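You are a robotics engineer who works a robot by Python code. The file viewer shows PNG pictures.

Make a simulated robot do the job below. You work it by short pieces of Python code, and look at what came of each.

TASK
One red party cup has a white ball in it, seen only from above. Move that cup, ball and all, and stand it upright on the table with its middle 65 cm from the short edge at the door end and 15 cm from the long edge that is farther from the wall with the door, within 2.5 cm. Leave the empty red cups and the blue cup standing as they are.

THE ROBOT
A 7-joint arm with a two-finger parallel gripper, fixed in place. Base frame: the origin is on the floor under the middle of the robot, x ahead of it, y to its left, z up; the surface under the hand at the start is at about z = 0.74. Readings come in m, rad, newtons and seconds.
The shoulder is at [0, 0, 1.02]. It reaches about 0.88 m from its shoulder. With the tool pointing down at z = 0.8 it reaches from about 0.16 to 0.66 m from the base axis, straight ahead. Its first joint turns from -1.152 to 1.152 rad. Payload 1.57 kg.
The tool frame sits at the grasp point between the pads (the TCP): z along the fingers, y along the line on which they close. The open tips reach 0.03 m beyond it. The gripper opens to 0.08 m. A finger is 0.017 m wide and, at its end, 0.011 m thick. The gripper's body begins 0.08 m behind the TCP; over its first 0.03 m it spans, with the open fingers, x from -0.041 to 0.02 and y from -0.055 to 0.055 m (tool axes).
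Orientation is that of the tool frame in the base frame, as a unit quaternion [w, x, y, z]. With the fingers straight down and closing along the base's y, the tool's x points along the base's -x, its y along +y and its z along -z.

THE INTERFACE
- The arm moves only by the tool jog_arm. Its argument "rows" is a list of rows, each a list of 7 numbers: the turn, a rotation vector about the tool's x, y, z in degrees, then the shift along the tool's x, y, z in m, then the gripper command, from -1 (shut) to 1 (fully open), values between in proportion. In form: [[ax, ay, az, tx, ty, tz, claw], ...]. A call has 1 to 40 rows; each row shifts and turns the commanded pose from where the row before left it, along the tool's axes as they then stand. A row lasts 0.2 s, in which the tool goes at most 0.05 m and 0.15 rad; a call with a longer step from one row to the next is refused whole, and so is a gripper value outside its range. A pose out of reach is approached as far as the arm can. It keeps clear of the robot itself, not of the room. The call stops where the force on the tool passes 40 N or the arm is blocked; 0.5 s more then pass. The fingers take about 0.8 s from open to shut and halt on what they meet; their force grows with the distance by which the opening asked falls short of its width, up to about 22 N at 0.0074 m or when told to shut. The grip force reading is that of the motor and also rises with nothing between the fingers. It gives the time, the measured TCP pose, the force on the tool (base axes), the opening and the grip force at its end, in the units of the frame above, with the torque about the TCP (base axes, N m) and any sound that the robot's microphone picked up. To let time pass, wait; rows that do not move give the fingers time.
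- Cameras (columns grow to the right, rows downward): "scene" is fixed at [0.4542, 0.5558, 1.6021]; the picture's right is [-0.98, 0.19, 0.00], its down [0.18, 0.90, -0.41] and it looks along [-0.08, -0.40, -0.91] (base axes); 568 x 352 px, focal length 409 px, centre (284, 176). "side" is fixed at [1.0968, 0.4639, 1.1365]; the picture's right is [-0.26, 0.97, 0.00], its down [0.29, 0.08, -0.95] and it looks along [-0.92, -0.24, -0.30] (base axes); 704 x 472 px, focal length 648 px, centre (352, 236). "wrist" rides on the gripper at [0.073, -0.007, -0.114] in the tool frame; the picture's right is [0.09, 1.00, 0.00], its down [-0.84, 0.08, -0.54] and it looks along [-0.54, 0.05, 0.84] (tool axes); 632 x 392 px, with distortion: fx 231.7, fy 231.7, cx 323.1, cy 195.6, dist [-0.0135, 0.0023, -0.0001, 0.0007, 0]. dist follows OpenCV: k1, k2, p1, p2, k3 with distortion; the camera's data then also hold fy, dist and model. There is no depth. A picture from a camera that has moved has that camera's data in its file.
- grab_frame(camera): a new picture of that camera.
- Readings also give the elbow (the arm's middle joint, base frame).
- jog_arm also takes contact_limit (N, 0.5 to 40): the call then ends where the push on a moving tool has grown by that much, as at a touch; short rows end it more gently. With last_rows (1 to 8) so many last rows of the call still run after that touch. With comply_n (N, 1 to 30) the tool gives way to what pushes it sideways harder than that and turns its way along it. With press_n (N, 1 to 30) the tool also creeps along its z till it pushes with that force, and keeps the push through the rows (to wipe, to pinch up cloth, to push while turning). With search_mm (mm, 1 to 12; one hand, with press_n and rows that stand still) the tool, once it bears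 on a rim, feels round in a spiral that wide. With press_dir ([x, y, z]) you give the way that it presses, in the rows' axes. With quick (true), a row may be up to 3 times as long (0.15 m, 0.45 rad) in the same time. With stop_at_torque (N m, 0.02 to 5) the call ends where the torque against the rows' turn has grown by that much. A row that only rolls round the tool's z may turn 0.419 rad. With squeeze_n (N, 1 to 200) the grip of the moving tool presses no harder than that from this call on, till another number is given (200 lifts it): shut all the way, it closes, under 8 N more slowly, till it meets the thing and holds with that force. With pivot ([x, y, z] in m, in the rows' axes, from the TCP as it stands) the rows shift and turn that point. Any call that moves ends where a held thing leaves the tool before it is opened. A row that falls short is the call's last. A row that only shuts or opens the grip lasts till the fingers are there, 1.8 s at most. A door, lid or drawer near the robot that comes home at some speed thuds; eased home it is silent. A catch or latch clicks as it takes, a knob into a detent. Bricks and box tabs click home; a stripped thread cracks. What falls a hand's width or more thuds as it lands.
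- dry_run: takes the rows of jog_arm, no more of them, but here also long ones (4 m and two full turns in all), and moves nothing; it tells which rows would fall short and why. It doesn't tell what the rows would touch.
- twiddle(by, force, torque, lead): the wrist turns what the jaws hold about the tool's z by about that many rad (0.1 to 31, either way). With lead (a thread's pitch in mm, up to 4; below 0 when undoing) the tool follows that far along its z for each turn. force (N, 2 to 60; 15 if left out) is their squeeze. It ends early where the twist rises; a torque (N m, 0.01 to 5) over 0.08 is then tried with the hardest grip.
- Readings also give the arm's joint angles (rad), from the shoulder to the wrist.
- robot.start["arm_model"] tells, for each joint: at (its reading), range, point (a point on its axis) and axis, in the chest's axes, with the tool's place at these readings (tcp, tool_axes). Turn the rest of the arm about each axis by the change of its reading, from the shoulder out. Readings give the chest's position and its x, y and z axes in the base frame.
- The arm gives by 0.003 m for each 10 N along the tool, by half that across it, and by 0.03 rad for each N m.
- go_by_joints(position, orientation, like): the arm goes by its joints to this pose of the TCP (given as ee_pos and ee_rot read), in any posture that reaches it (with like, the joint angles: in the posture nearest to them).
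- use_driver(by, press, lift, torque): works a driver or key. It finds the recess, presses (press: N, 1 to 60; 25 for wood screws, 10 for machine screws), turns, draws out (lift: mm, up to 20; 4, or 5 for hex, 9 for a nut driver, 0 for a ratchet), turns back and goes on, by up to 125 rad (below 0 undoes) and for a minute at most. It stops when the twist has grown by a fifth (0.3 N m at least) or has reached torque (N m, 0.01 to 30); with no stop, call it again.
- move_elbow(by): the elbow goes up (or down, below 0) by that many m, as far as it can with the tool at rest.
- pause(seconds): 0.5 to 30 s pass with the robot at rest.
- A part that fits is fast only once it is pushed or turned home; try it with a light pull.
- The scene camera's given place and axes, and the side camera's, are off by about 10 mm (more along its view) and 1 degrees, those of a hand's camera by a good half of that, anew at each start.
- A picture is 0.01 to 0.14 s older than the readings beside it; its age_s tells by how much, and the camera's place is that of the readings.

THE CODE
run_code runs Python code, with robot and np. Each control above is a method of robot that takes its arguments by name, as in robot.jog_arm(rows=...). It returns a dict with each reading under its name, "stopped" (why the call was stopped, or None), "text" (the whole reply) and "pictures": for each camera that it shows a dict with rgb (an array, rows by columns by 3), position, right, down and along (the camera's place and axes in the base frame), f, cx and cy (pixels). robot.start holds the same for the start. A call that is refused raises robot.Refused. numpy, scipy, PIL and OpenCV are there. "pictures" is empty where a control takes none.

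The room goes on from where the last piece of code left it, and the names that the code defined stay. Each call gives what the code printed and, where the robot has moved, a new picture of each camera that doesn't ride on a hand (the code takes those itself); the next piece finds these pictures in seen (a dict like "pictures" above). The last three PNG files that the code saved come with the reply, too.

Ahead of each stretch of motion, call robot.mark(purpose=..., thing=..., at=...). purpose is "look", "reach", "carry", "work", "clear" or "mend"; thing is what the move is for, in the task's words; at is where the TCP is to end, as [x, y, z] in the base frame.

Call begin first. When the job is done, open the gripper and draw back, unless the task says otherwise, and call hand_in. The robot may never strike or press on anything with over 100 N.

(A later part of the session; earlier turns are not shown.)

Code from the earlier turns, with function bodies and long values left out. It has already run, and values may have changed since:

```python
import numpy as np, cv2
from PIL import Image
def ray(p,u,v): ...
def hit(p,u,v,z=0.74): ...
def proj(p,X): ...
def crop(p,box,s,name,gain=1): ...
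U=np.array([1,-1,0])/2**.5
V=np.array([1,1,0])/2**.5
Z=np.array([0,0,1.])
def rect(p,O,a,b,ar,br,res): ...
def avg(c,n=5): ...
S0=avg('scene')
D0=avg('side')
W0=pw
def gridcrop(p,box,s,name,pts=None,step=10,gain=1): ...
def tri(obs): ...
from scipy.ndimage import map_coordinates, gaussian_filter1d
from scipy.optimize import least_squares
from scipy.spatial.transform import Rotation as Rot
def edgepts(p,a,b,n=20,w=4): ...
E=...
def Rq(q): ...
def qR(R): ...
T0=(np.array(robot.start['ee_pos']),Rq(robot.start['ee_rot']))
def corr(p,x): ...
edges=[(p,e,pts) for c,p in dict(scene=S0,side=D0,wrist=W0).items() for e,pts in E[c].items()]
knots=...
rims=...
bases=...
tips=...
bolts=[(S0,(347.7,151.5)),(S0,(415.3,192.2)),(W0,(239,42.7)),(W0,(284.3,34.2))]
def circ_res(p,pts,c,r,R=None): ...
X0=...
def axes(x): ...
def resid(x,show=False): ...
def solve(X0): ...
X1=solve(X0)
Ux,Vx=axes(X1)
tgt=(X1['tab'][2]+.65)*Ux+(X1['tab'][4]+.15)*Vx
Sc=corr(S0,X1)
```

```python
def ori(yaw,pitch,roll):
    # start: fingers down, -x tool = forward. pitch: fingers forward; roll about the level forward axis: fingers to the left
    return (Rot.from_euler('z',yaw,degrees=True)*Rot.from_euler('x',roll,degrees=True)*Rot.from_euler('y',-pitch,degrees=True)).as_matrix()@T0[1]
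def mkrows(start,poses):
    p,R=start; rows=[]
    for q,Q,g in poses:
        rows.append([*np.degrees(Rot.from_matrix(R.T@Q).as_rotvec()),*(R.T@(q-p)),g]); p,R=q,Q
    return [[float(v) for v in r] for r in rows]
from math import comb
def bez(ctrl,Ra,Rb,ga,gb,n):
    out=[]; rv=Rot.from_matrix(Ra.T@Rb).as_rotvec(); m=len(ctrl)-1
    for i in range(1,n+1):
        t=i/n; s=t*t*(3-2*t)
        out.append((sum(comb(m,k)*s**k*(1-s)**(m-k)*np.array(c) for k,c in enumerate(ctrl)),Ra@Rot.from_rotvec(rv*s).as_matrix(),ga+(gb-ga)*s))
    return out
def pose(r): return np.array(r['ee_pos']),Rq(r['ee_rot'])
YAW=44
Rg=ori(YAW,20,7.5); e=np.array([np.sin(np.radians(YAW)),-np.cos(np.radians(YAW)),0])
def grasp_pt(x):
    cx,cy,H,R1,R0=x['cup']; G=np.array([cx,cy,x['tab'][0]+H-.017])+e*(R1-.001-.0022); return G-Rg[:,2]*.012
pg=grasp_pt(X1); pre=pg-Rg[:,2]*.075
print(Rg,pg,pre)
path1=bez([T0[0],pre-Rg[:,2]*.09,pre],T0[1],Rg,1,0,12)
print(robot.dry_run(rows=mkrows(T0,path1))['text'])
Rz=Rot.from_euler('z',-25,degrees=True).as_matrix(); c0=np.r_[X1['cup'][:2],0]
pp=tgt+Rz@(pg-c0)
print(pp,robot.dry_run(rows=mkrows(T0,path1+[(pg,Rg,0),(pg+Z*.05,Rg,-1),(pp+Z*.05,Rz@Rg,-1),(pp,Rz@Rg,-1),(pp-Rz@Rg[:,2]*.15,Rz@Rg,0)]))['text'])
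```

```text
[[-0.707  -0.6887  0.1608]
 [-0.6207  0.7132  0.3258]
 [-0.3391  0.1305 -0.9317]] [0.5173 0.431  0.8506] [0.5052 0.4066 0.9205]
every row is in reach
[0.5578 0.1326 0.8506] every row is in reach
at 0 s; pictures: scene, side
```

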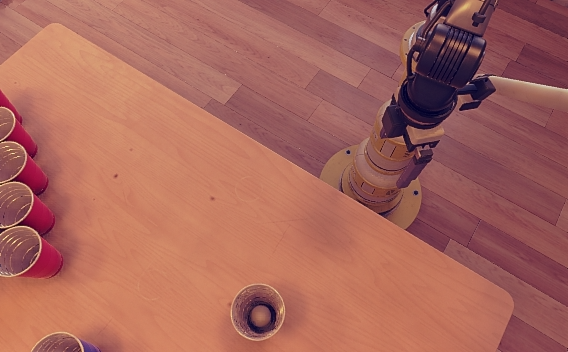

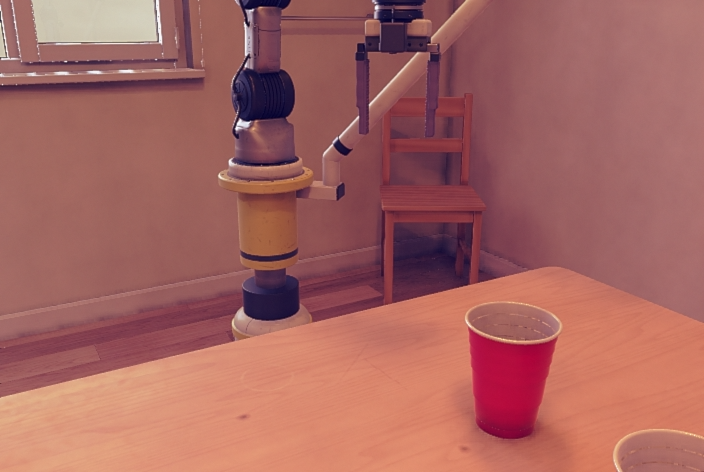

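```python
path1=bez([T0[0],pre-Rg[:,2]*.09,pre],T0[1],Rg,1,0,14)
robot.mark(purpose='reach',thing='red party cup with the white ball',at=[float(v) for v in pg])
r=robot.jog_arm(rows=mkrows(T0,path1)); print(r['text'])
T1=pose(r); print(T1[0]-pre,np.degrees(Rot.from_matrix(Rg.T@T1[1]).as_rotvec()))
def snap(T):
    out=[]
    for c in('scene','side','wrist'):
        p=avg(c,4); p['cam']=c; p['T']=T; out.append(p)
    return out
S1,D1,W1=snap(T1)
crop(W1,(0,0,632,392),2,'a.png')
Image.fromarray(rect(corr(W1,X1),1.736*V,U,Z,(-1.9,1.9),(-0.1,1.7),0.004)).save('b.png')
```

```text
time_s: 3.5
ee_pos: [0.5054, 0.4049, 0.9192]
ee_rot: [0.135, -0.358, 0.915, 0.127]
force: [-0.9, -0.2, -0.2]
moment: [0.02, 0.02, -0.01]
gripper_width: 0.0389
grasp_force: 0.1
joint angles: [-0.616, 0.789, 0.215, 1.016, 0.248, 0.808, -0.274]
elbow: [0.2482, 0.1738, 1.2262]
joints allow a turn about the tool's z of: [3.142, -2.618]
chest position: [0.0003, 0.0, 1.0204]
chest axes: [[1.0, 0.0, 0.0], [0.0, 1.0, 0.0], [0.0, 0.0, 1.0]]
[ 0.0002 -0.0017 -0.0013] [-0.3234  0.063   0.0002]
at 3 s; pictures: scene, side, a.png, b.png
```

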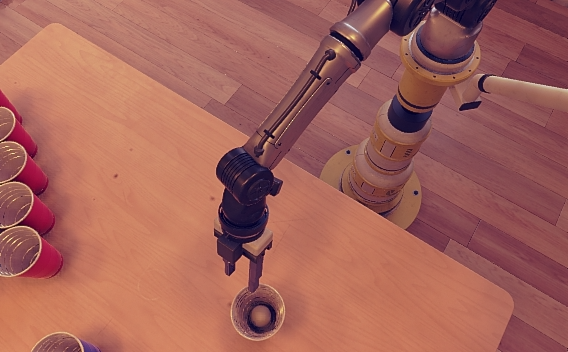

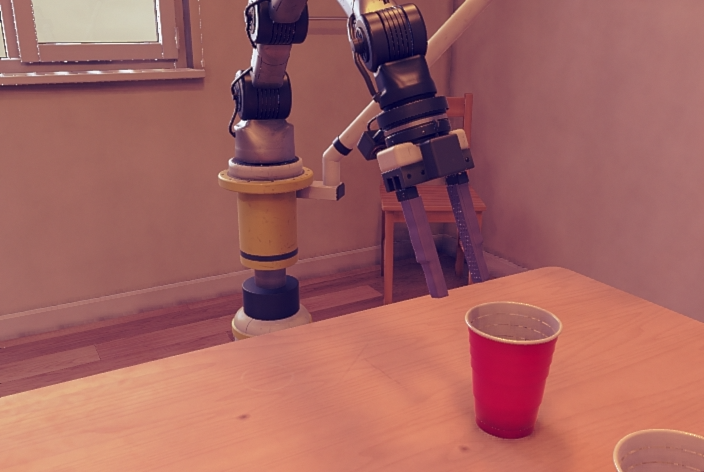

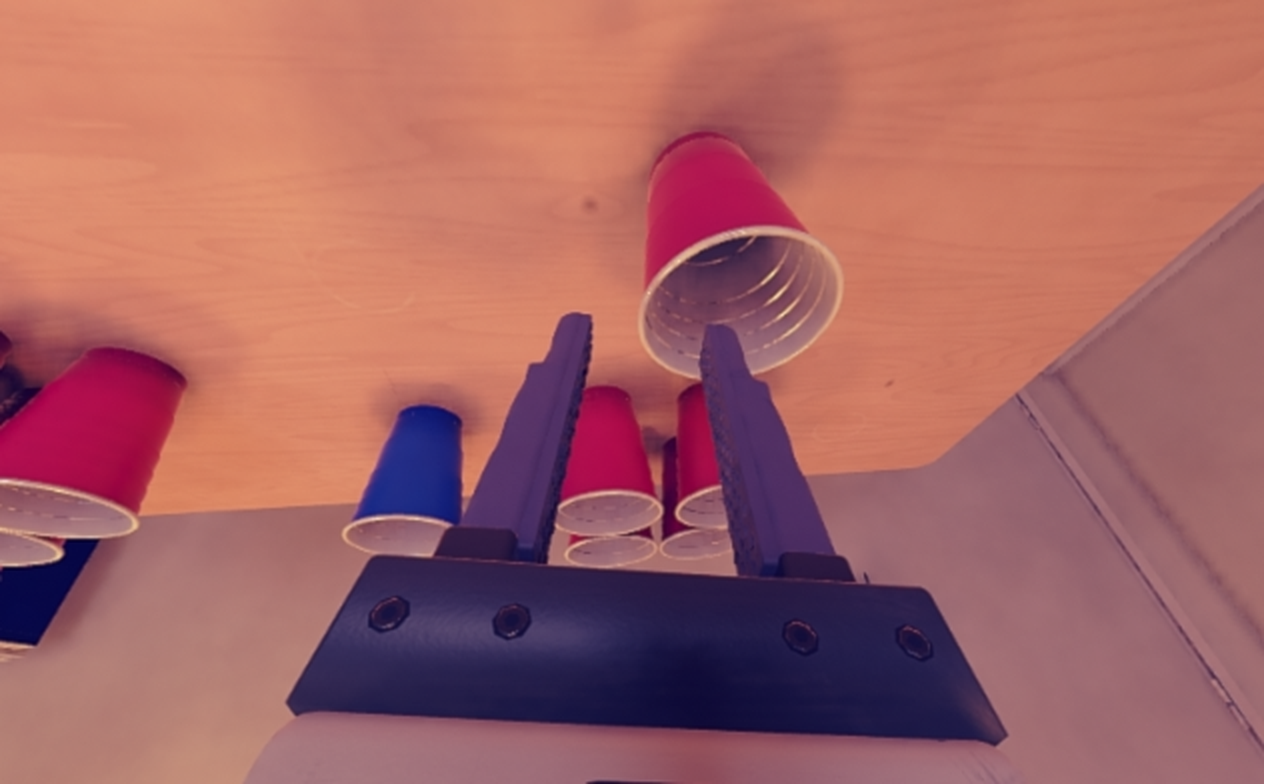

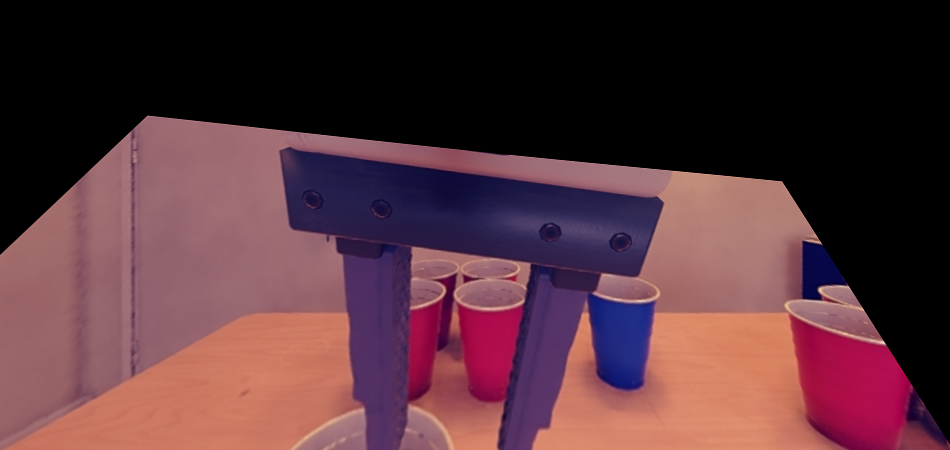

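```python
def ridge(p,x,c,r,ths,R=np.eye(3),w=5):
    q=corr(p,x); out=[]; g=p['rgb'].astype(float)[...,1:].sum(2); s=np.arange(-w,w+.01,.1)
    for th in np.radians(ths):
        f=lambda t:proj(q,c+R@np.array([r*np.cos(t),r*np.sin(t),0]))[0]
        a=f(th); t=f(th+.01)-a; t/=np.linalg.norm(t); nn=np.array([-t[1],t[0]])
        pr=np.mean([map_coordinates(g,[a[1]+s*nn[1]+j*t[1],a[0]+s*nn[0]+j*t[0]],order=1) for j in(-1,0,1)],0)
        out.append(a+nn*s[gaussian_filter1d(pr,10,mode='nearest').argmax()])
    return np.array(out)
cc=np.r_[X1['cup'][:2],X1['tab'][0]+X1['cup'][2]]
rp=ridge(W1,X1,cc,X1['cup'][3],np.arange(0,360,24)); rp=np.array([q for q in rp if not(346<q[0]<380 and q[1]>165)])
print(circ_res(corr(W1,X1),rp,cc,X1['cup'][3]))
print(proj(corr(W1,X1),np.r_[X1['k2'],.7413]))
gridcrop(W1,(270,50,460,210),6,'a.png',pts=rp)
```

```text
[ 3.3997 -0.2    -0.8999 -2.4996 -4.9984 -4.9969 -4.9973  4.9996 -4.9991
 -2.1996 -0.2     2.7996  4.5993]
[[296.3389  97.6075]]
at 3 s; pictures: a.png
```

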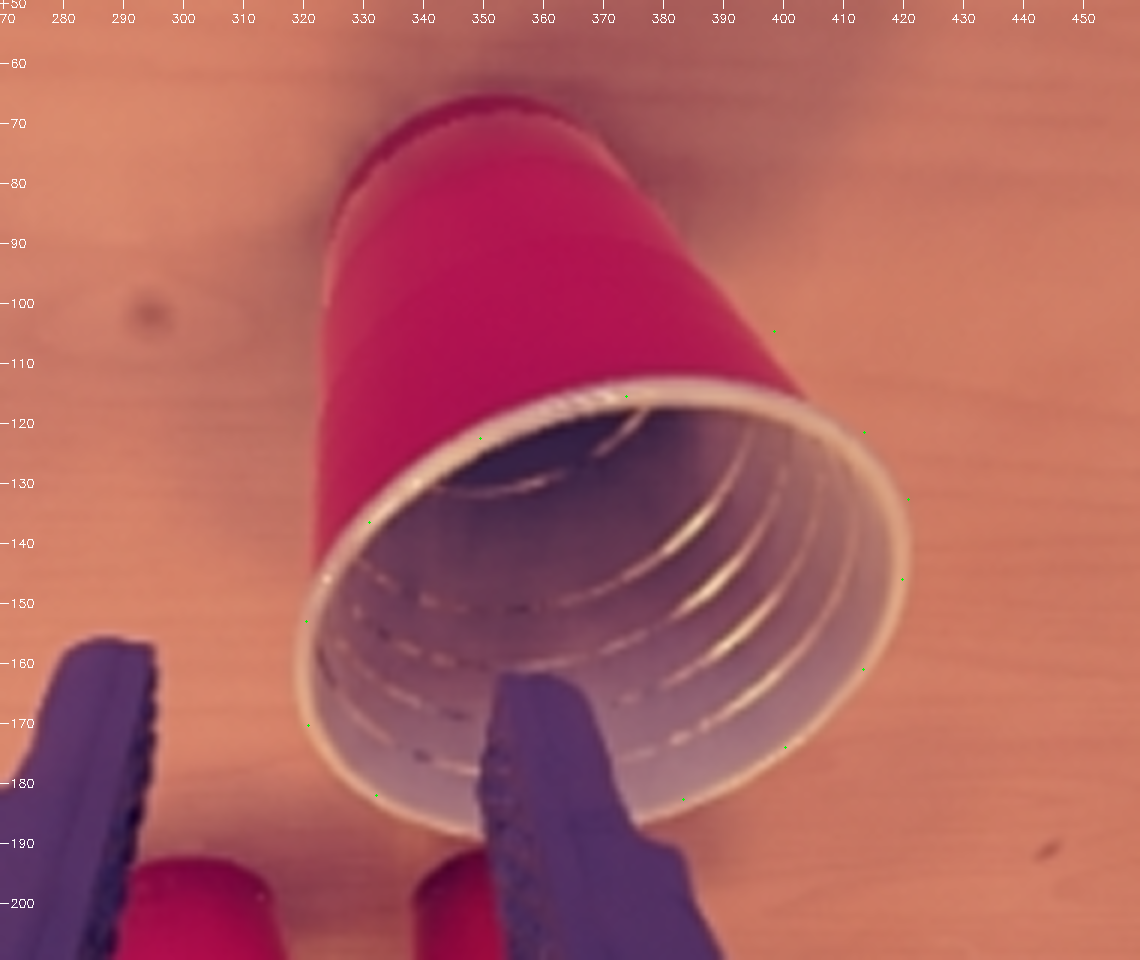

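```python
rims.append((W1,[(320.2,160),(324,146),(331,136.3),(339,129.6),(350,122.7),(365,116.9),(382,114.7),(400,117.5),(413,126),(419.7,141),(413.3,161),(400.3,174),(380,185),(345,187.5),(332.3,182),(322,170.5)]))
bases.append((W1,[(327,81),(333,73.5),(341,68),(352,65.2),(362,67.5)]))
knots+= [(W1,'k2',(294.5,101.8)),(W1,'k3',(444,191.3)),(W0,'k3',(525.3,231.7))]
tips+=[(W1,T1,1,-.01945,(295.3,156.8)),(W1,T1,1,.01945,(352.8,161.8)),(W1,T1,-1,.01945,(349,181))]
edges+=[(W1,'mu',edgepts(W1,(625,97),(475,225))),(W1,'far',np.vstack([edgepts(W1,(410,237),(455,233.5),6),edgepts(W1,(78,257.5),(170,252),8)]))]
X2=solve(X1)
Ux,Vx=axes(X2); tgt=(X2['tab'][2]+.65)*Ux+(X2['tab'][4]+.15)*Vx; print('target',tgt, grasp_pt(X2))
fp=np.array([T1[0]+T1[1]@np.array([sx*.0076,sy*.01945,.03]) for sx in(-1,1) for sy in(-1,1)])
gridcrop(D1,(400,230,520,330),7,'a.png',pts=proj(corr(D1,X2),fp))
gridcrop(S1,(205,235,295,315),9,'b.png',pts=proj(corr(S1,X2),fp))
```

```text
pscene 0.63; pside 0.69; pw 0.73; z 0.67; e0scenenear 0.13; e1scenepu 0.09; e2scenemu 0.16; e3sidenear 0.07; e4sidemu 0.07; e5wristnear 0.35; e6wristmu 0.23; e7wristfar 0.1; e8wristpu 0.2; e9wristmu 0.1; e10wristfar 0.11; k0k1 0.5; k1k1 0.65; k2k1 0.58; k3k2 0.6; k4k2 0.24; k5k2 0.05; k6k2 0.45; k7k3 0.27; k8k3 0.26; rim0 0.27; rim1 0.41; rim2 0.23; rim3 0.28; base0 0.23; base1 0.15; base2 0.17; t0 0.7; t1 0.51; t2 0.65; t3 0.67; t4 0.45; t5 1.02; t6 0.37; t7 0.26; t8 0.74; t9 0.69; t10 0.59; bolt 0.46; 
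scene [ 0.007  -0.0079 -0.0046  0.0058 -0.0046 -0.0017] +- [0.0025 0.0024 0.0023 0.0031 0.003  0.0025]
side [ 0.0144  0.0056 -0.0037  0.0006 -0.0045  0.0069] +- [0.003  0.0028 0.0024 0.0018 0.002  0.0031]
wrist [ 0.0029 -0.0003 -0.0044  0.0034 -0.0076  0.0017] +- [0.0005 0.0004 0.0015 0.0011 0.0016 0.0022]
tab [ 0.7367 -0.0004 -0.3935  0.9451  0.3614  1.1131] +- [0.002  0.0025 0.0016 0.0039 0.0007 0.0029]
cup [0.4955 0.469  0.1172 0.0462 0.0299] +- [0.0005 0.001  0.0007 0.0003 0.0006]
tip [0.0077 0.0293] +- [0.0004 0.0015]
bolt [0.1872 0.0355] +- [0.0023 0.0075]
k1 [0.5596 0.1981] +- [0.0015 0.0011]
k2 [0.5532 0.4325] +- [0.0009 0.001 ]
k3 [0.4801 0.7941] +- [0.0012 0.0024]
target [0.543 0.18  0.   ] [0.5234 0.4342 0.8481]
at 3 s; pictures: a.png, b.png
```

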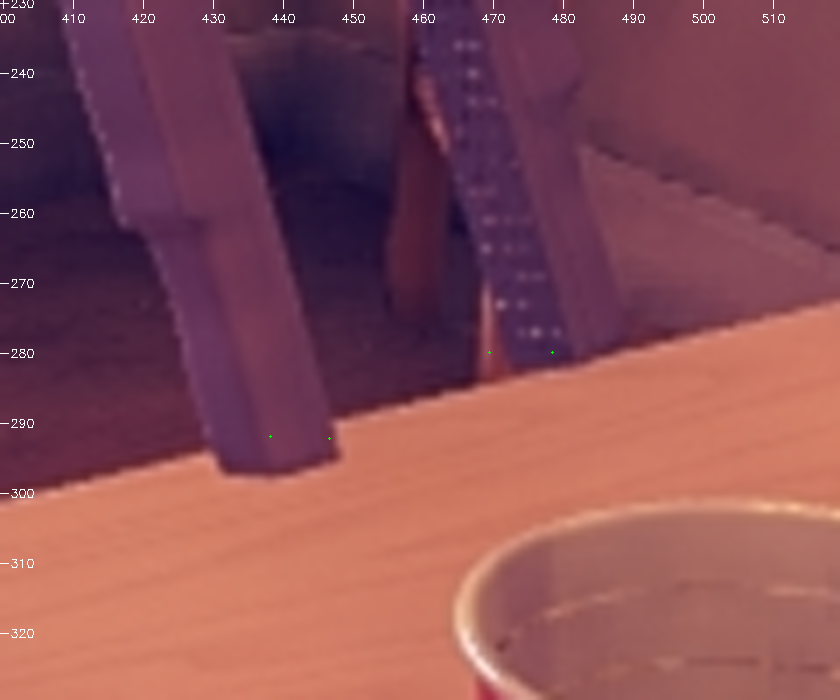

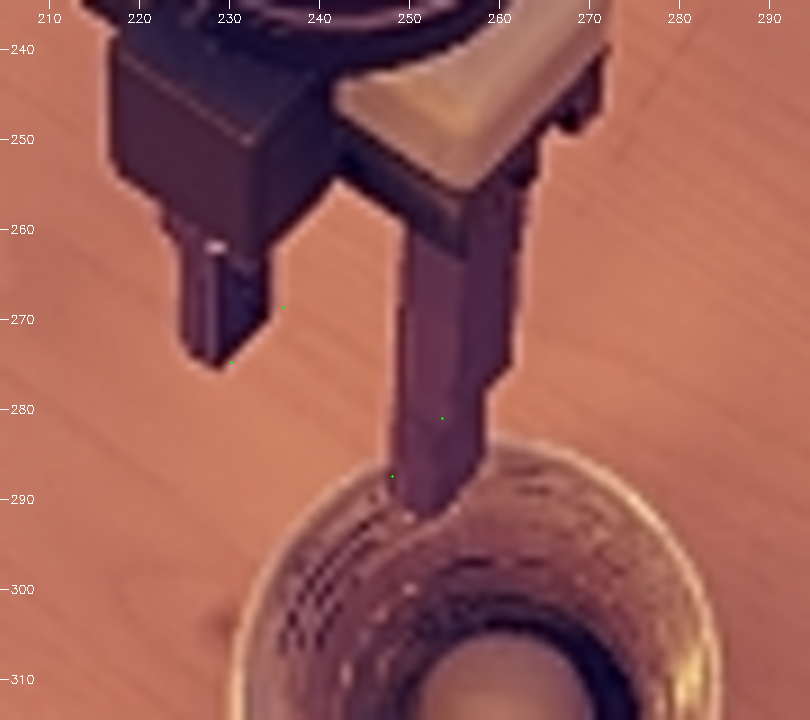

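```python
tips+=[(D1,T1,-1,-.01945,(448,295)),(D1,T1,-1,.01945,(481,282)),(D1,T1,1,.01945,(472,282.5)),(S1,T1,-1,-.01945,(229,275.5)),(S1,T1,-1,.01945,(247.8,289))]
X3=solve(X2)
Ux,Vx=axes(X3); tgt=(X3['tab'][2]+.65)*Ux+(X3['tab'][4]+.15)*Vx; print('target',tgt, grasp_pt(X3))
print(T0[1].T@(W0['position']-T0[0]),T1[1].T@(W1['position']-T1[0]))
```

```text
pscene 0.64; pside 0.49; pw 0.85; z 0.63; e0scenenear 0.14; e1scenepu 0.05; e2scenemu 0.09; e3sidenear 0.12; e4sidemu 0.07; e5wristnear 0.37; e6wristmu 0.24; e7wristfar 0.14; e8wristpu 0.09; e9wristmu 0.15; e10wristfar 0.19; k0k1 0.45; k1k1 0.68; k2k1 0.58; k3k2 0.67; k4k2 0.55; k5k2 0.08; k6k2 0.89; k7k3 0.4; k8k3 0.44; rim0 0.32; rim1 0.46; rim2 0.23; rim3 0.35; base0 0.31; base1 0.17; base2 0.25; t0 0.89; t1 0.63; t2 0.8; t3 0.81; t4 0.48; t5 0.58; t6 0.09; t7 0.37; t8 0.74; t9 0.79; t10 0.68; t11 0.5; t12 0.56; t13 0.77; t14 0.45; t15 0.27; bolt 0.49; 
scene [ 0.0065 -0.0088 -0.0068  0.0044 -0.0047 -0.0043] +- [0.0024 0.0023 0.0022 0.003  0.003  0.0023]
side [ 0.0099  0.0017 -0.0031  0.0011 -0.0051  0.004 ] +- [0.0025 0.0023 0.0023 0.0017 0.002  0.0029]
wrist [ 0.0035 -0.0001 -0.0045  0.0037 -0.0087  0.0047] +- [0.0005 0.0004 0.0015 0.0011 0.0016 0.0019]
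tab [ 0.7388 -0.0033 -0.3928  0.9408  0.361   1.1092] +- [0.0018 0.0022 0.0016 0.0036 0.0007 0.0025]
cup [0.4947 0.4672 0.1168 0.0458 0.0293] +- [0.0004 0.0007 0.0007 0.0002 0.0005]
tip [0.0077 0.0299] +- [0.0003 0.0015]
bolt [0.1874 0.0368] +- [0.0023 0.0075]
k1 [0.5575 0.1975] +- [0.0012 0.001 ]
k2 [0.5519 0.4309] +- [0.0008 0.0008]
k3 [0.4805 0.7912] +- [0.0012 0.0021]
target [0.5438 0.1777 0.    ] [0.5223 0.4327 0.8498]
[ 0.073  -0.0061 -0.1162] [ 0.0714 -0.0058 -0.1149]
at 3 s; pictures: none, as the robot has not moved
```

```python
pg=grasp_pt(X3)
cur=((T1[0]+pre)/2,Rg)
path2=bez([cur[0],pg-Rg[:,2]*.04,pg],Rg,Rg,0,-.35,6)
robot.mark(purpose='reach',thing='red party cup with the white ball',at=[float(v) for v in pg])
r=robot.jog_arm(rows=mkrows(cur,path2)+[[0,0,0,0,0,0,-1]],squeeze_n=7.5); print(r['text'])
T2=pose(r); S2,D2,W2=snap(T2)
crop(W2,(0,0,632,392),2,'a.png')
cc=np.r_[X3['cup'][:2],X3['tab'][0]+X3['cup'][2]]
th=np.radians(np.arange(0,360,10)); ring=np.stack([np.cos(th),np.sin(th),0*th],1)
gridcrop(D2,(430,270,590,460),5,'b.png',pts=proj(corr(D2,X3),np.vstack([cc+ring*.0458,cc-Z*.1168+ring*.0293])))
gridcrop(S2,(205,262,305,352),8,'c.png',pts=proj(corr(S2,X3),cc+ring*.0458))
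```

```text
time_s: 7.1
ee_pos: [0.5222, 0.4324, 0.8502]
ee_rot: [0.136, -0.358, 0.915, 0.128]
force: [0.3, -0.5, 2.3]
moment: [0.12, 0.11, 0.0]
gripper_width: 0.0055
grasp_force: 6.5
joint angles: [-0.637, 0.981, 0.202, 0.873, 0.25, 0.766, -0.262]
elbow: [0.2717, 0.1985, 1.1688]
joints allow a turn about the tool's z of: [3.142, -2.793]
chest position: [0.0003, 0.0, 1.0204]
chest axes: [[1.0, 0.0, 0.0], [0.0, 1.0, 0.0], [0.0, 0.0, 1.0]]
at 7 s; pictures: scene, side, a.png, b.png, c.png
```

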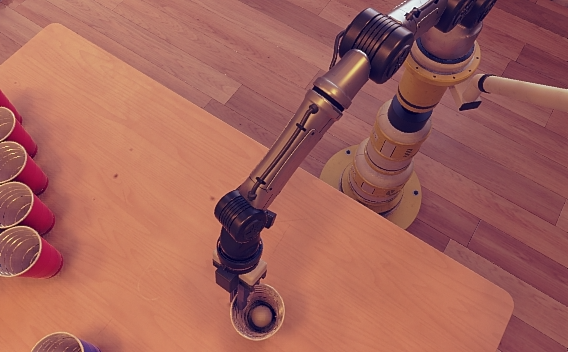

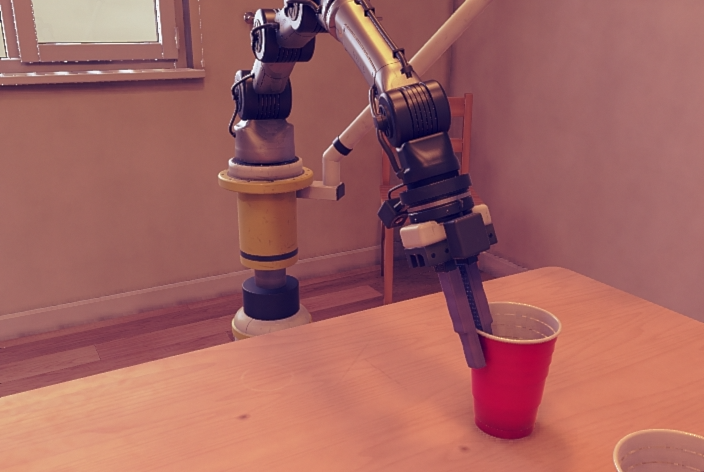

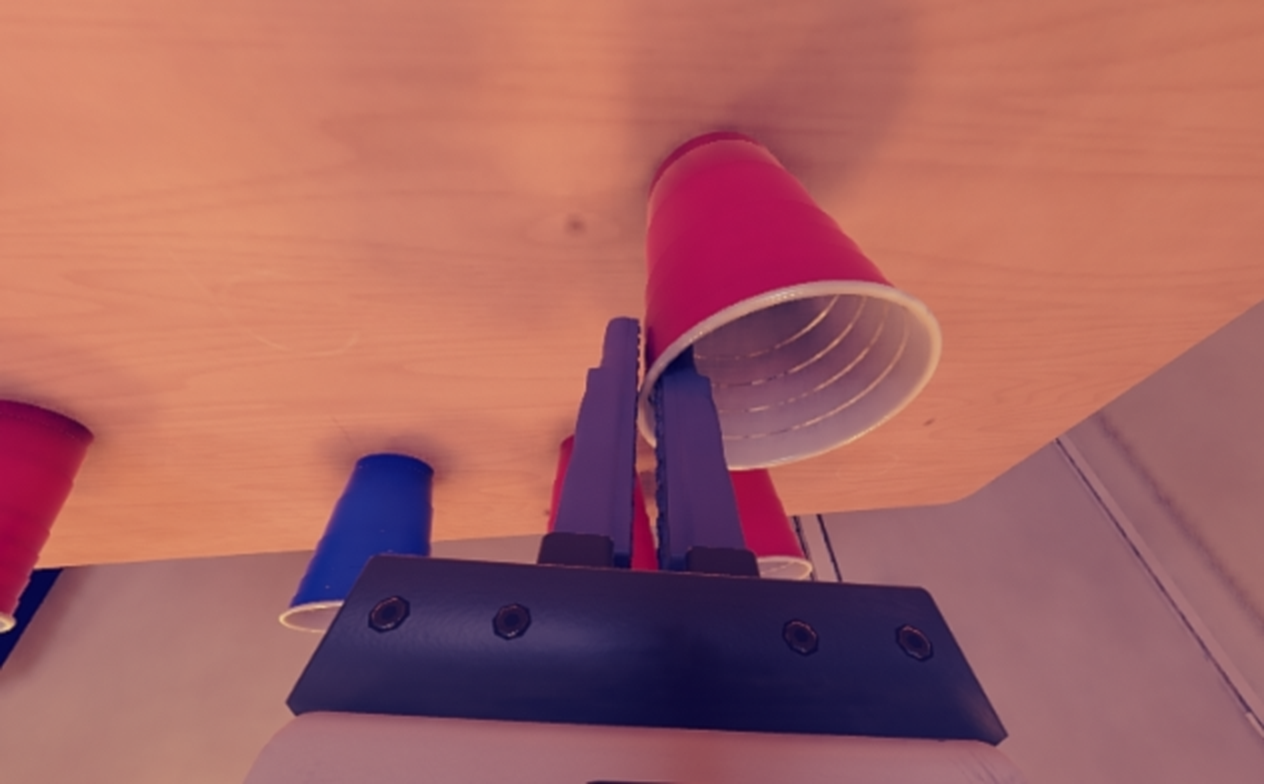

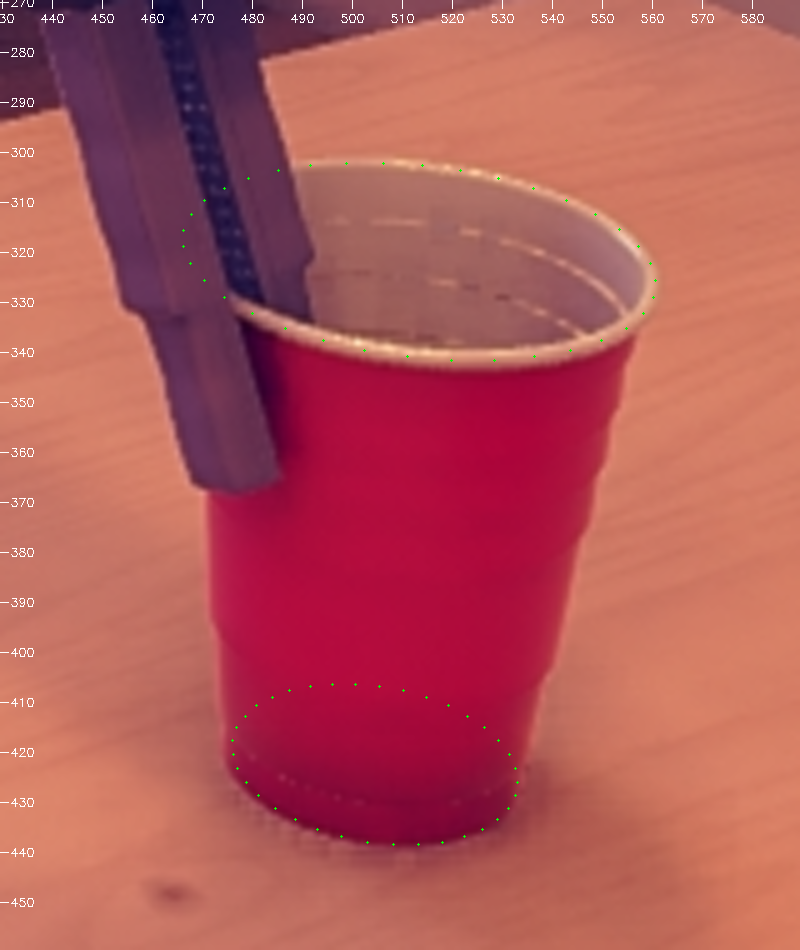

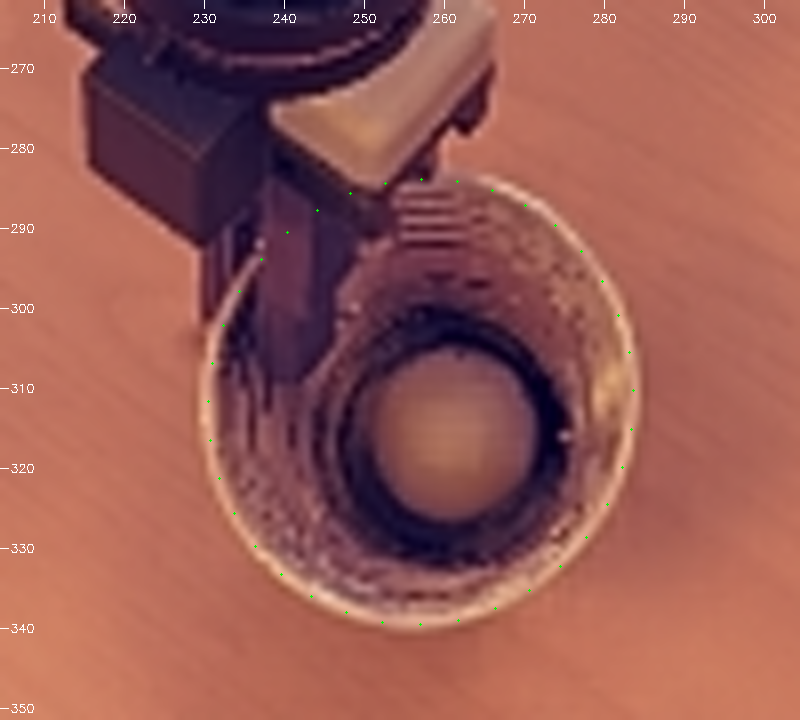

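```python
c0=np.r_[X3['cup'][:2],0]; pp=tgt+Rz@(pg-c0); Rp=Rz@Rg
hov=pp+Z*.02
path3=bez([pg,pg+Z*.08,pp+Z*.08,hov],Rg,Rp,-1,-1,18)
robot.mark(purpose='carry',thing='red party cup with the white ball',at=[float(v) for v in pp])
r=robot.jog_arm(rows=mkrows((pg,Rg),path3)); print(r['text'],hov)
T3=pose(r); S3,D3,W3=snap(T3)
crop(W3,(0,0,632,392),2,'a.png')
cc=tgt+Z*(X3['tab'][0]+X3['cup'][2]+.02)
pts=np.vstack([cc+ring*.0458,cc-Z*.1168+ring*.0293])
gridcrop(D3,(130,250,290,440),5,'b.png',pts=proj(corr(D3,X3),pts))
gridcrop(S3,(160,120,270,220),8,'c.png',pts=proj(corr(S3,X3),pts))
```

```text
time_s: 11.0
ee_pos: [0.5545, 0.1351, 0.8706]
ee_rot: [0.158, -0.152, 0.971, 0.092]
force: [0.5, -0.5, 0.0]
moment: [0.0, 0.01, 0.0]
gripper_width: 0.0043
grasp_force: 7.7
joint angles: [-0.171, 0.557, 0.433, 1.333, 0.363, 0.52, -0.431]
elbow: [0.2642, 0.0456, 1.2531]
joints allow a turn about the tool's z of: [3.491, -2.618]
chest position: [0.0003, 0.0, 1.0204]
chest axes: [[1.0, 0.0, 0.0], [0.0, 1.0, 0.0], [0.0, 0.0, 1.0]] [0.5542 0.1347 0.8698]
at 11 s; pictures: scene, side, a.png, b.png, c.png
```

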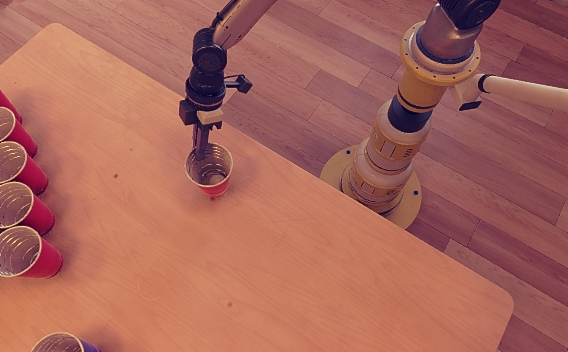

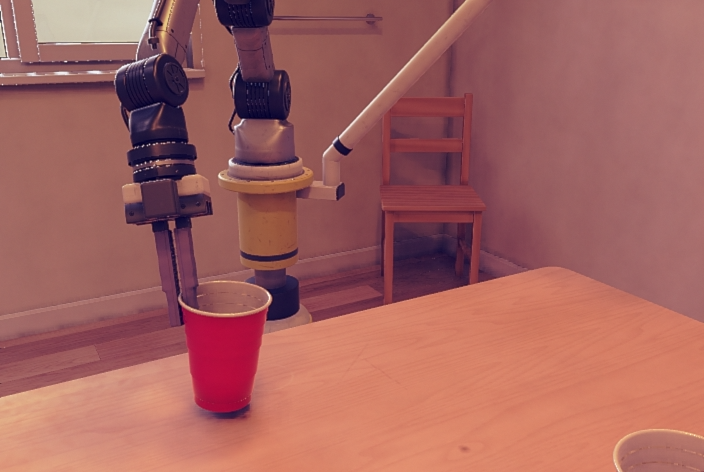

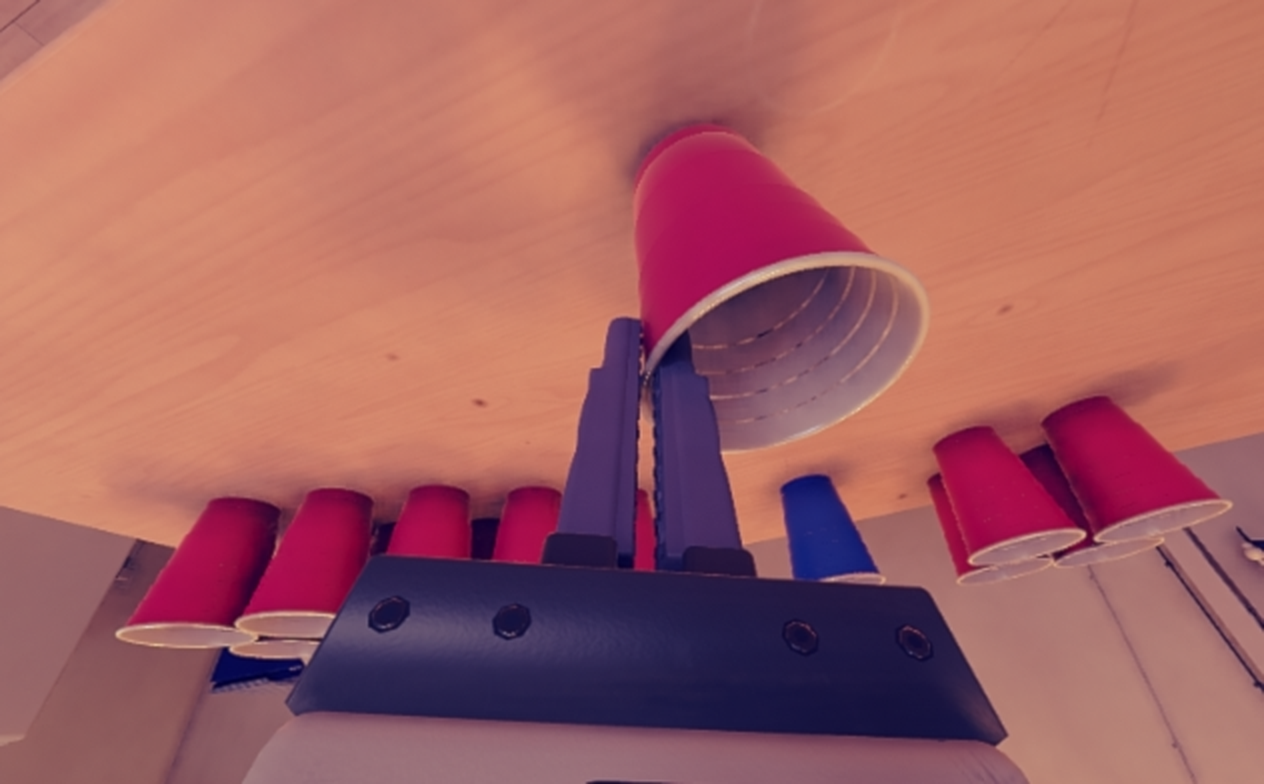

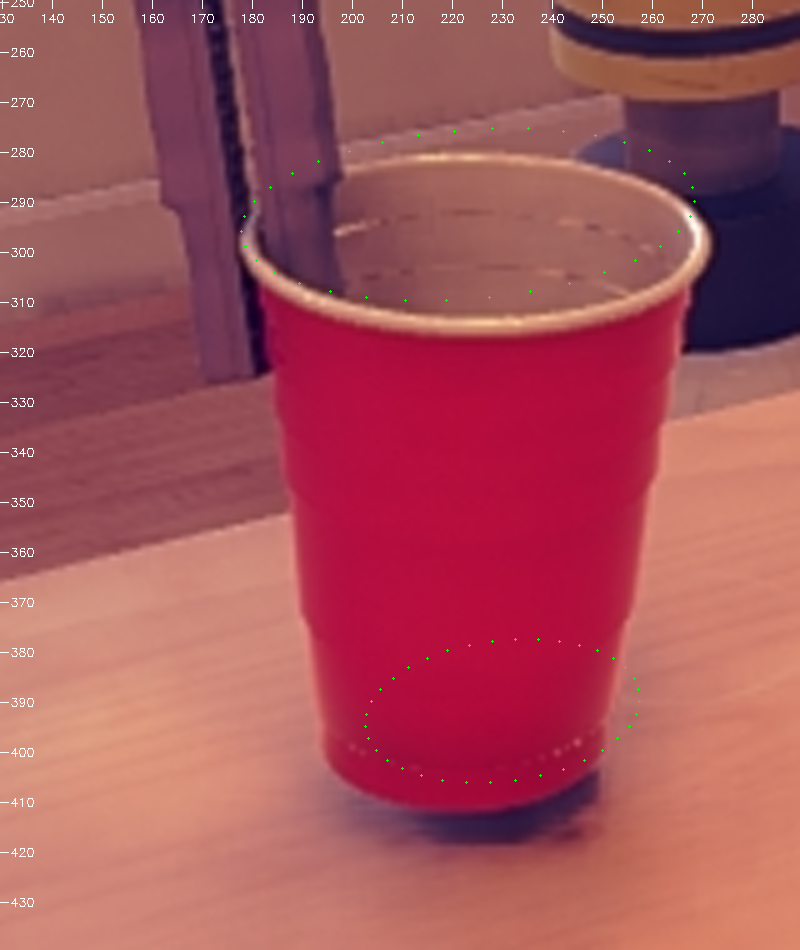

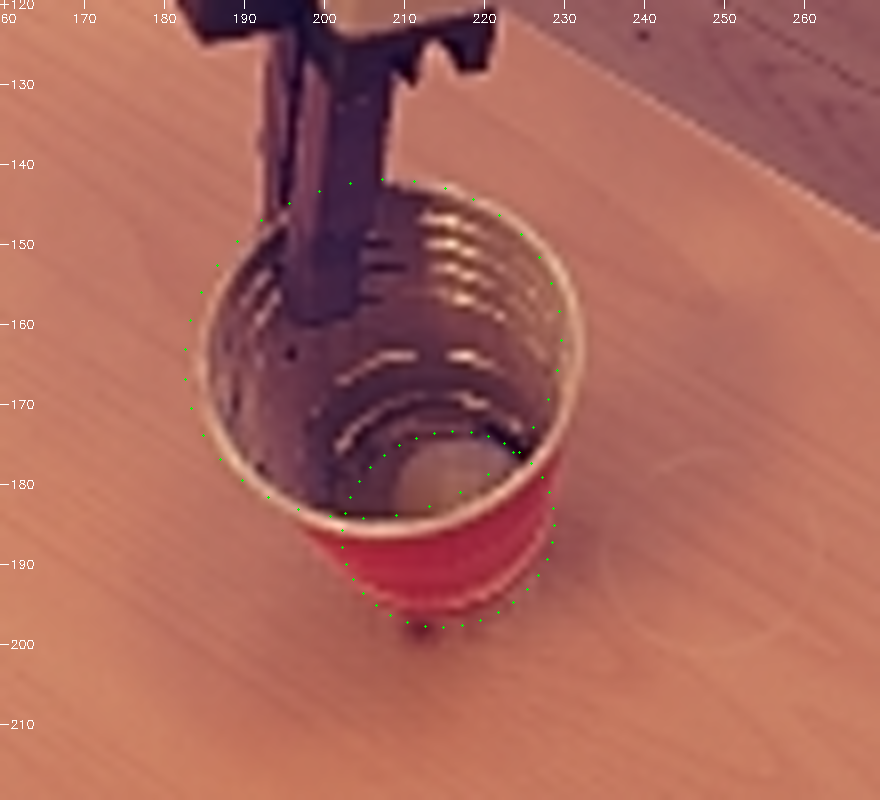

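```python
H,R1,R0=X3['cup'][2:]
def fitcup(ro,bo,b0):
    def f(v):
        R=Rot.from_rotvec([v[3],v[4],0]).as_matrix(); b=v[:3]
        return np.concatenate([circ_res(corr(p,X3),np.array(q,float),b+R[:,2]*H,R1,R) for p,q in ro]+[circ_res(corr(p,X3),np.array(q,float),b,R0,R) for p,q in bo])
    s=least_squares(f,np.r_[b0,0,0],x_scale=.01); print('rms',np.sqrt(np.mean(s.fun**2)),s.x[:3],np.degrees(s.x[3:])); return s.x
ro=[(D3,[(179,298),(185,305.5),(200,312),(226,315),(250,312.3),(265,305.5),(270.3,297),(262,288.5),(245,283),(222,281),(200,283.7)]),
    (S3,[(184.7,166),(188,154),(193,148),(212,142.8),(224,147.7),(232,162),(227,176),(217,183.5),(207,185.5),(196,182.6),(188,175.5)]),
    (W3,[(326,178),(340,162),(362,145),(390,132.5),(420,129),(448,136),(463,158),(452,186),(425,209),(395,221.5),(368,225)])]
bo=[(D3,[(196,403),(204,408.5),(220,411.6),(236,409.5),(247,404)]),(W3,[(322,80),(334,68.5),(350,62),(362,63.5)]),(S3,[(207,194),(214,196),(222,193.5)])]
v=fitcup(ro,bo,tgt+Z*.76)
v2=fitcup(ro[:2],[bo[0],bo[2]],tgt+Z*.76)
Rc=Rot.from_rotvec([v[3],v[4],0]).as_matrix()
Rf=Rc.T@Rp; pf=tgt+Z*X3['tab'][0]+Rc.T@(hov-v[:3]); print(pf,pf-hov,Rf[:,2])
```

```text
rms 0.6634573467178688 [0.5473 0.1703 0.7519] [-3.2202 -2.8102]
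rms 0.3372843416149046 [0.546  0.1692 0.7517] [-3.959  -2.5936]
[0.5565 0.1355 0.8541] [ 0.0022  0.0008 -0.0157] [ 0.2378  0.2797 -0.9302]
at 11 s; pictures: none, as the robot has not moved
```

```python
vv=(v+2*v2)/3
Rc=Rot.from_rotvec([vv[3],vv[4],0]).as_matrix()
Rf=Rc.T@Rp; pf=tgt+Z*X3['tab'][0]+Rc.T@(hov-vv[:3])
path4=bez([hov,pf+Z*.003],Rp,Rf,-1,-1,4)+[(pf,Rf,-1),(pf-Z*.002,Rf,-1)]
robot.mark(purpose='carry',thing='red party cup with the white ball',at=[float(a) for a in pf])
r=robot.jog_arm(rows=mkrows((hov,Rp),path4),contact_limit=2); print(r['text'],pf)
T4=pose(r); S4,D4,W4=snap(T4)
cc=tgt+Z*(X3['tab'][0]+H); pts=np.vstack([cc+ring*R1,cc-Z*H+ring*R0])
gridcrop(W4,(280,40,490,250),4,'a.png',pts=proj(corr(W4,X3),pts))
gridcrop(D4,(130,250,290,440),5,'b.png',pts=proj(corr(D4,X3),pts))
gridcrop(S4,(160,120,270,220),8,'c.png',pts=proj(corr(S4,X3),pts))
```

```text
time_s: 12.9
ee_pos: [0.5564, 0.1356, 0.8547]
ee_rot: [0.144, -0.144, 0.971, 0.127]
force: [-0.3, 0.0, 1.1]
moment: [0.04, 0.0, 0.05]
gripper_width: 0.0043
grasp_force: 8.0
joint angles: [-0.141, 0.602, 0.443, 1.288, 0.483, 0.569, -0.534]
elbow: [0.2752, 0.0362, 1.2403]
joints allow a turn about the tool's z of: [3.491, -2.443]
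chest position: [0.0003, 0.0, 1.0204]
chest axes: [[1.0, 0.0, 0.0], [0.0, 1.0, 0.0], [0.0, 0.0, 1.0]]
stopped in row 6: the force on the tool changed by as much as was asked; the commanded pose now lies on the row's line, as far along as the tool got [0.557  0.1352 0.8539]
at 13 s; pictures: scene, side, a.png, b.png, c.png
```

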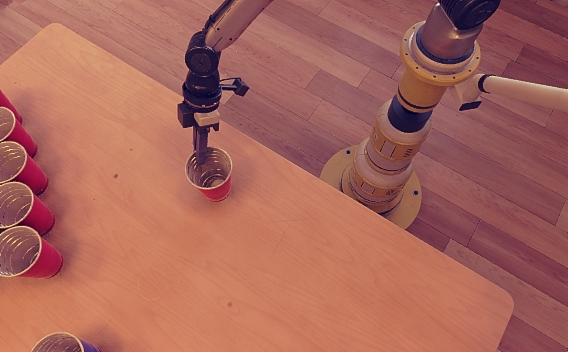

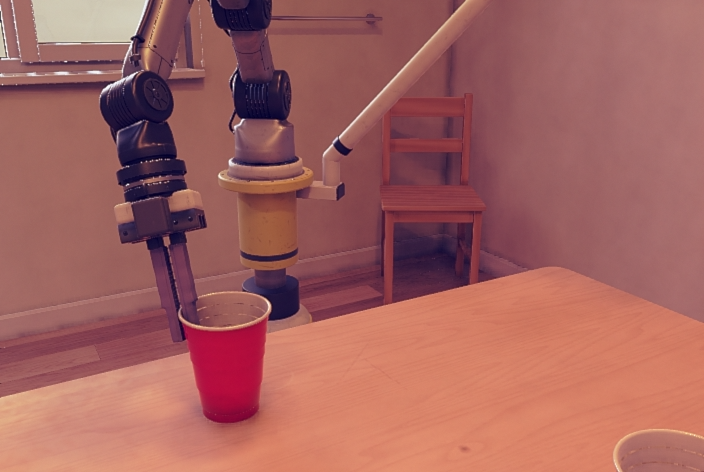

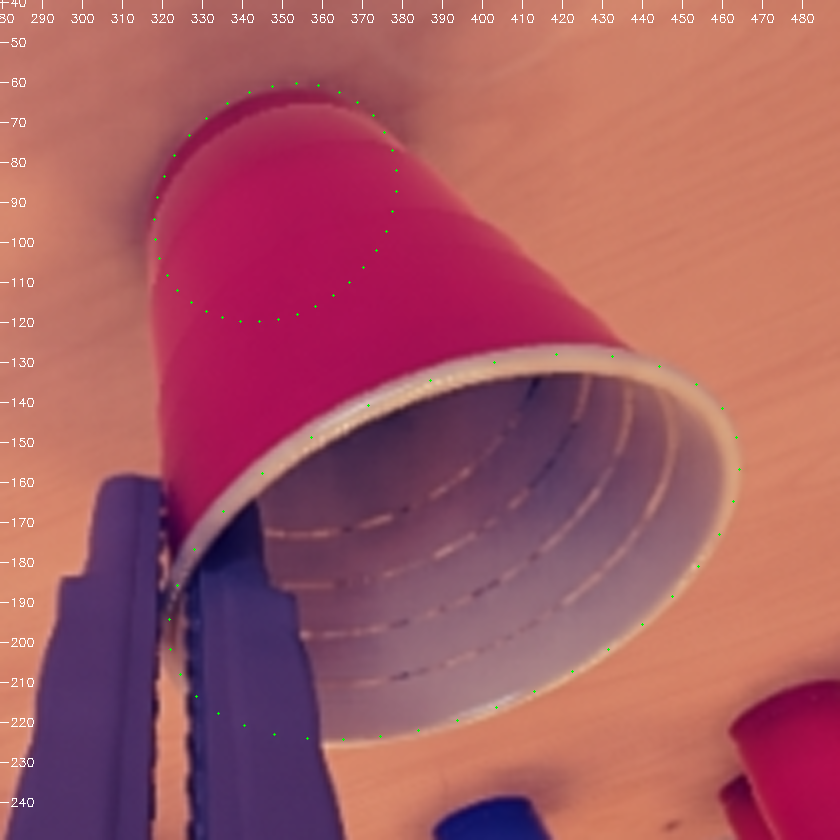

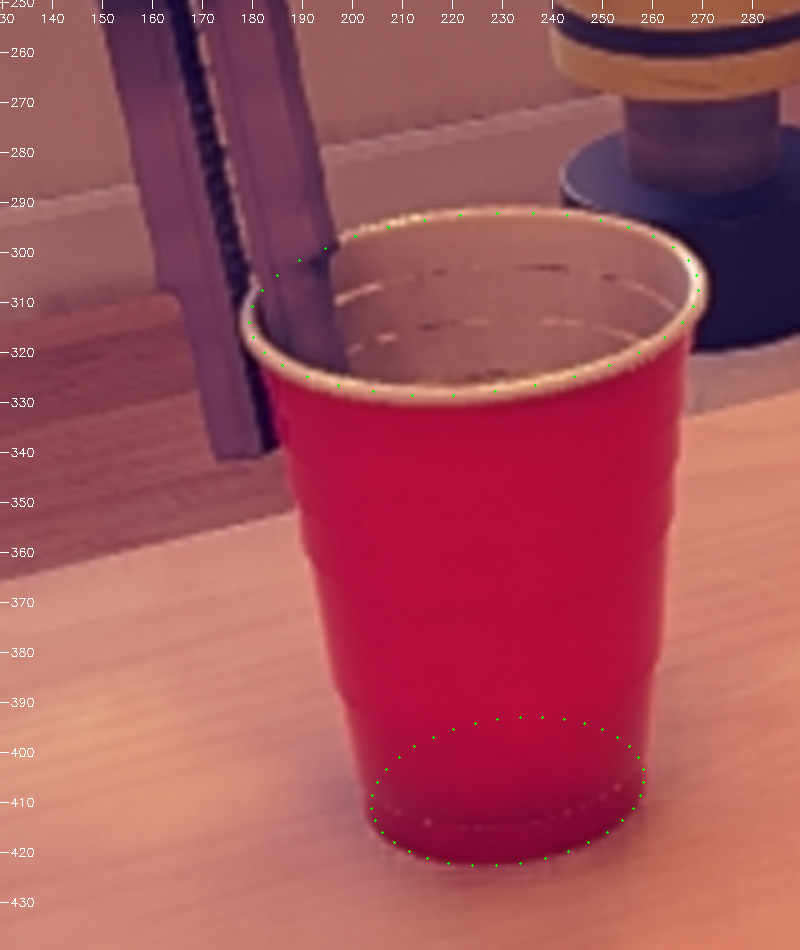

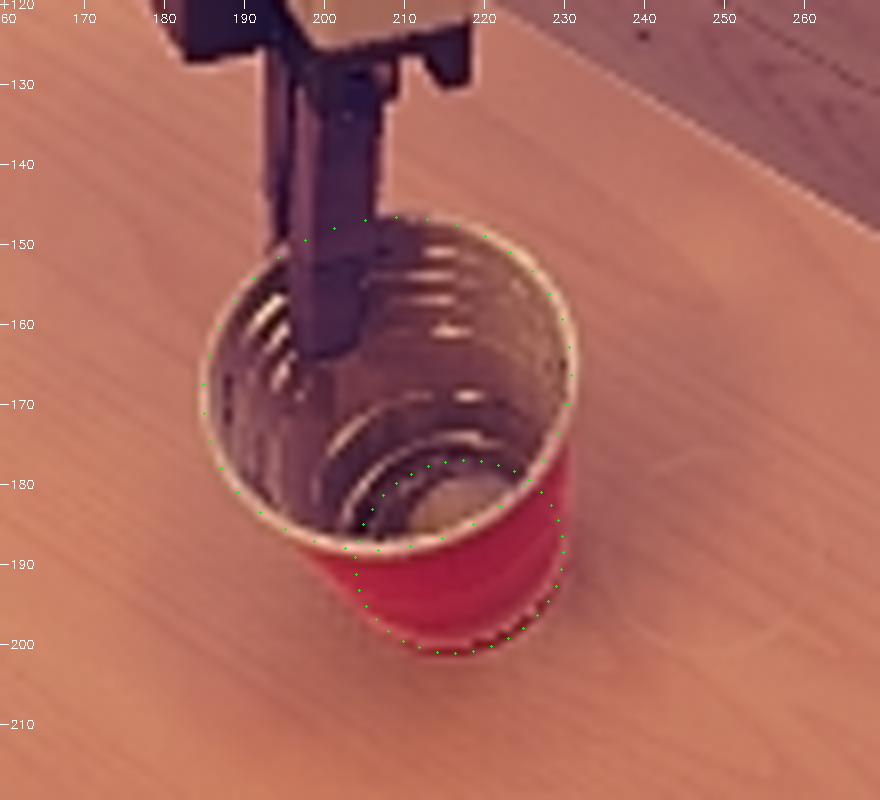

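```python
steps=[.005,.014,.022,.028,.030,.028,.022,.014,.005]; g=[-.2,-.2,-.2,-.2,.1,.5,.9,1,1]
end=T4[0]-T4[1][:,2]*sum(steps)
robot.mark(purpose='clear',thing='red party cup with the white ball',at=[float(a) for a in end])
r=robot.jog_arm(rows=[[0,0,0,0,0,0,-.2]]+[[0,0,0,0,0,-s,k] for s,k in zip(steps,g)]); print(r['text'])
T5=pose(r); S5,D5,W5=snap(T5)
gridcrop(W5,(0,0,632,392),2,'a.png',pts=proj(corr(W5,X3),pts),step=50)
gridcrop(D5,(130,250,290,440),5,'b.png',pts=proj(corr(D5,X3),pts))
gridcrop(S5,(160,120,270,220),8,'c.png',pts=proj(corr(S5,X3),pts))
ro=[(p,ridge(p,X3,cc,R1,np.arange(0,360,20),w=2)) for p in(S5,D5)]
s=least_squares(lambda c:np.concatenate([circ_res(corr(p,X3),q,c,R1) for p,q in ro]),cc,x_scale=.01,loss='soft_l1',f_scale=.5)
print(s.x,'from door-end edge',s.x@Ux-X3['tab'][2],'from near long edge',s.x@Vx-X3['tab'][4])
d=np.abs(S5['rgb'].astype(float)-S0['rgb']).mean(2); print('other cups diff',d[85:285,:70].mean(),d[328:,28:105].mean())
```

```text
time_s: 15.8
ee_pos: [0.5173, 0.0881, 1.0113]
ee_rot: [0.14, -0.143, 0.971, 0.127]
force: [-0.1, -0.6, 0.4]
moment: [-0.01, 0.01, -0.02]
gripper_width: 0.0801
grasp_force: 0.1
joint angles: [-0.052, 0.325, 0.33, 1.393, 0.368, 0.864, -0.447]
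elbow: [0.1922, 0.0107, 1.3239]
joints allow a turn about the tool's z of: [3.316, -2.443]
chest position: [0.0003, 0.0, 1.0204]
chest axes: [[1.0, 0.0, 0.0], [0.0, 1.0, 0.0], [0.0, 0.0, 1.0]]
[0.5439 0.1765 0.8557] from door-end edge 0.6509247554364578 from near long edge 0.14927049101045126
other cups diff 0.4803333333333333 0.9278499278499279
at 16 s; pictures: scene, side, a.png, b.png, c.png
```

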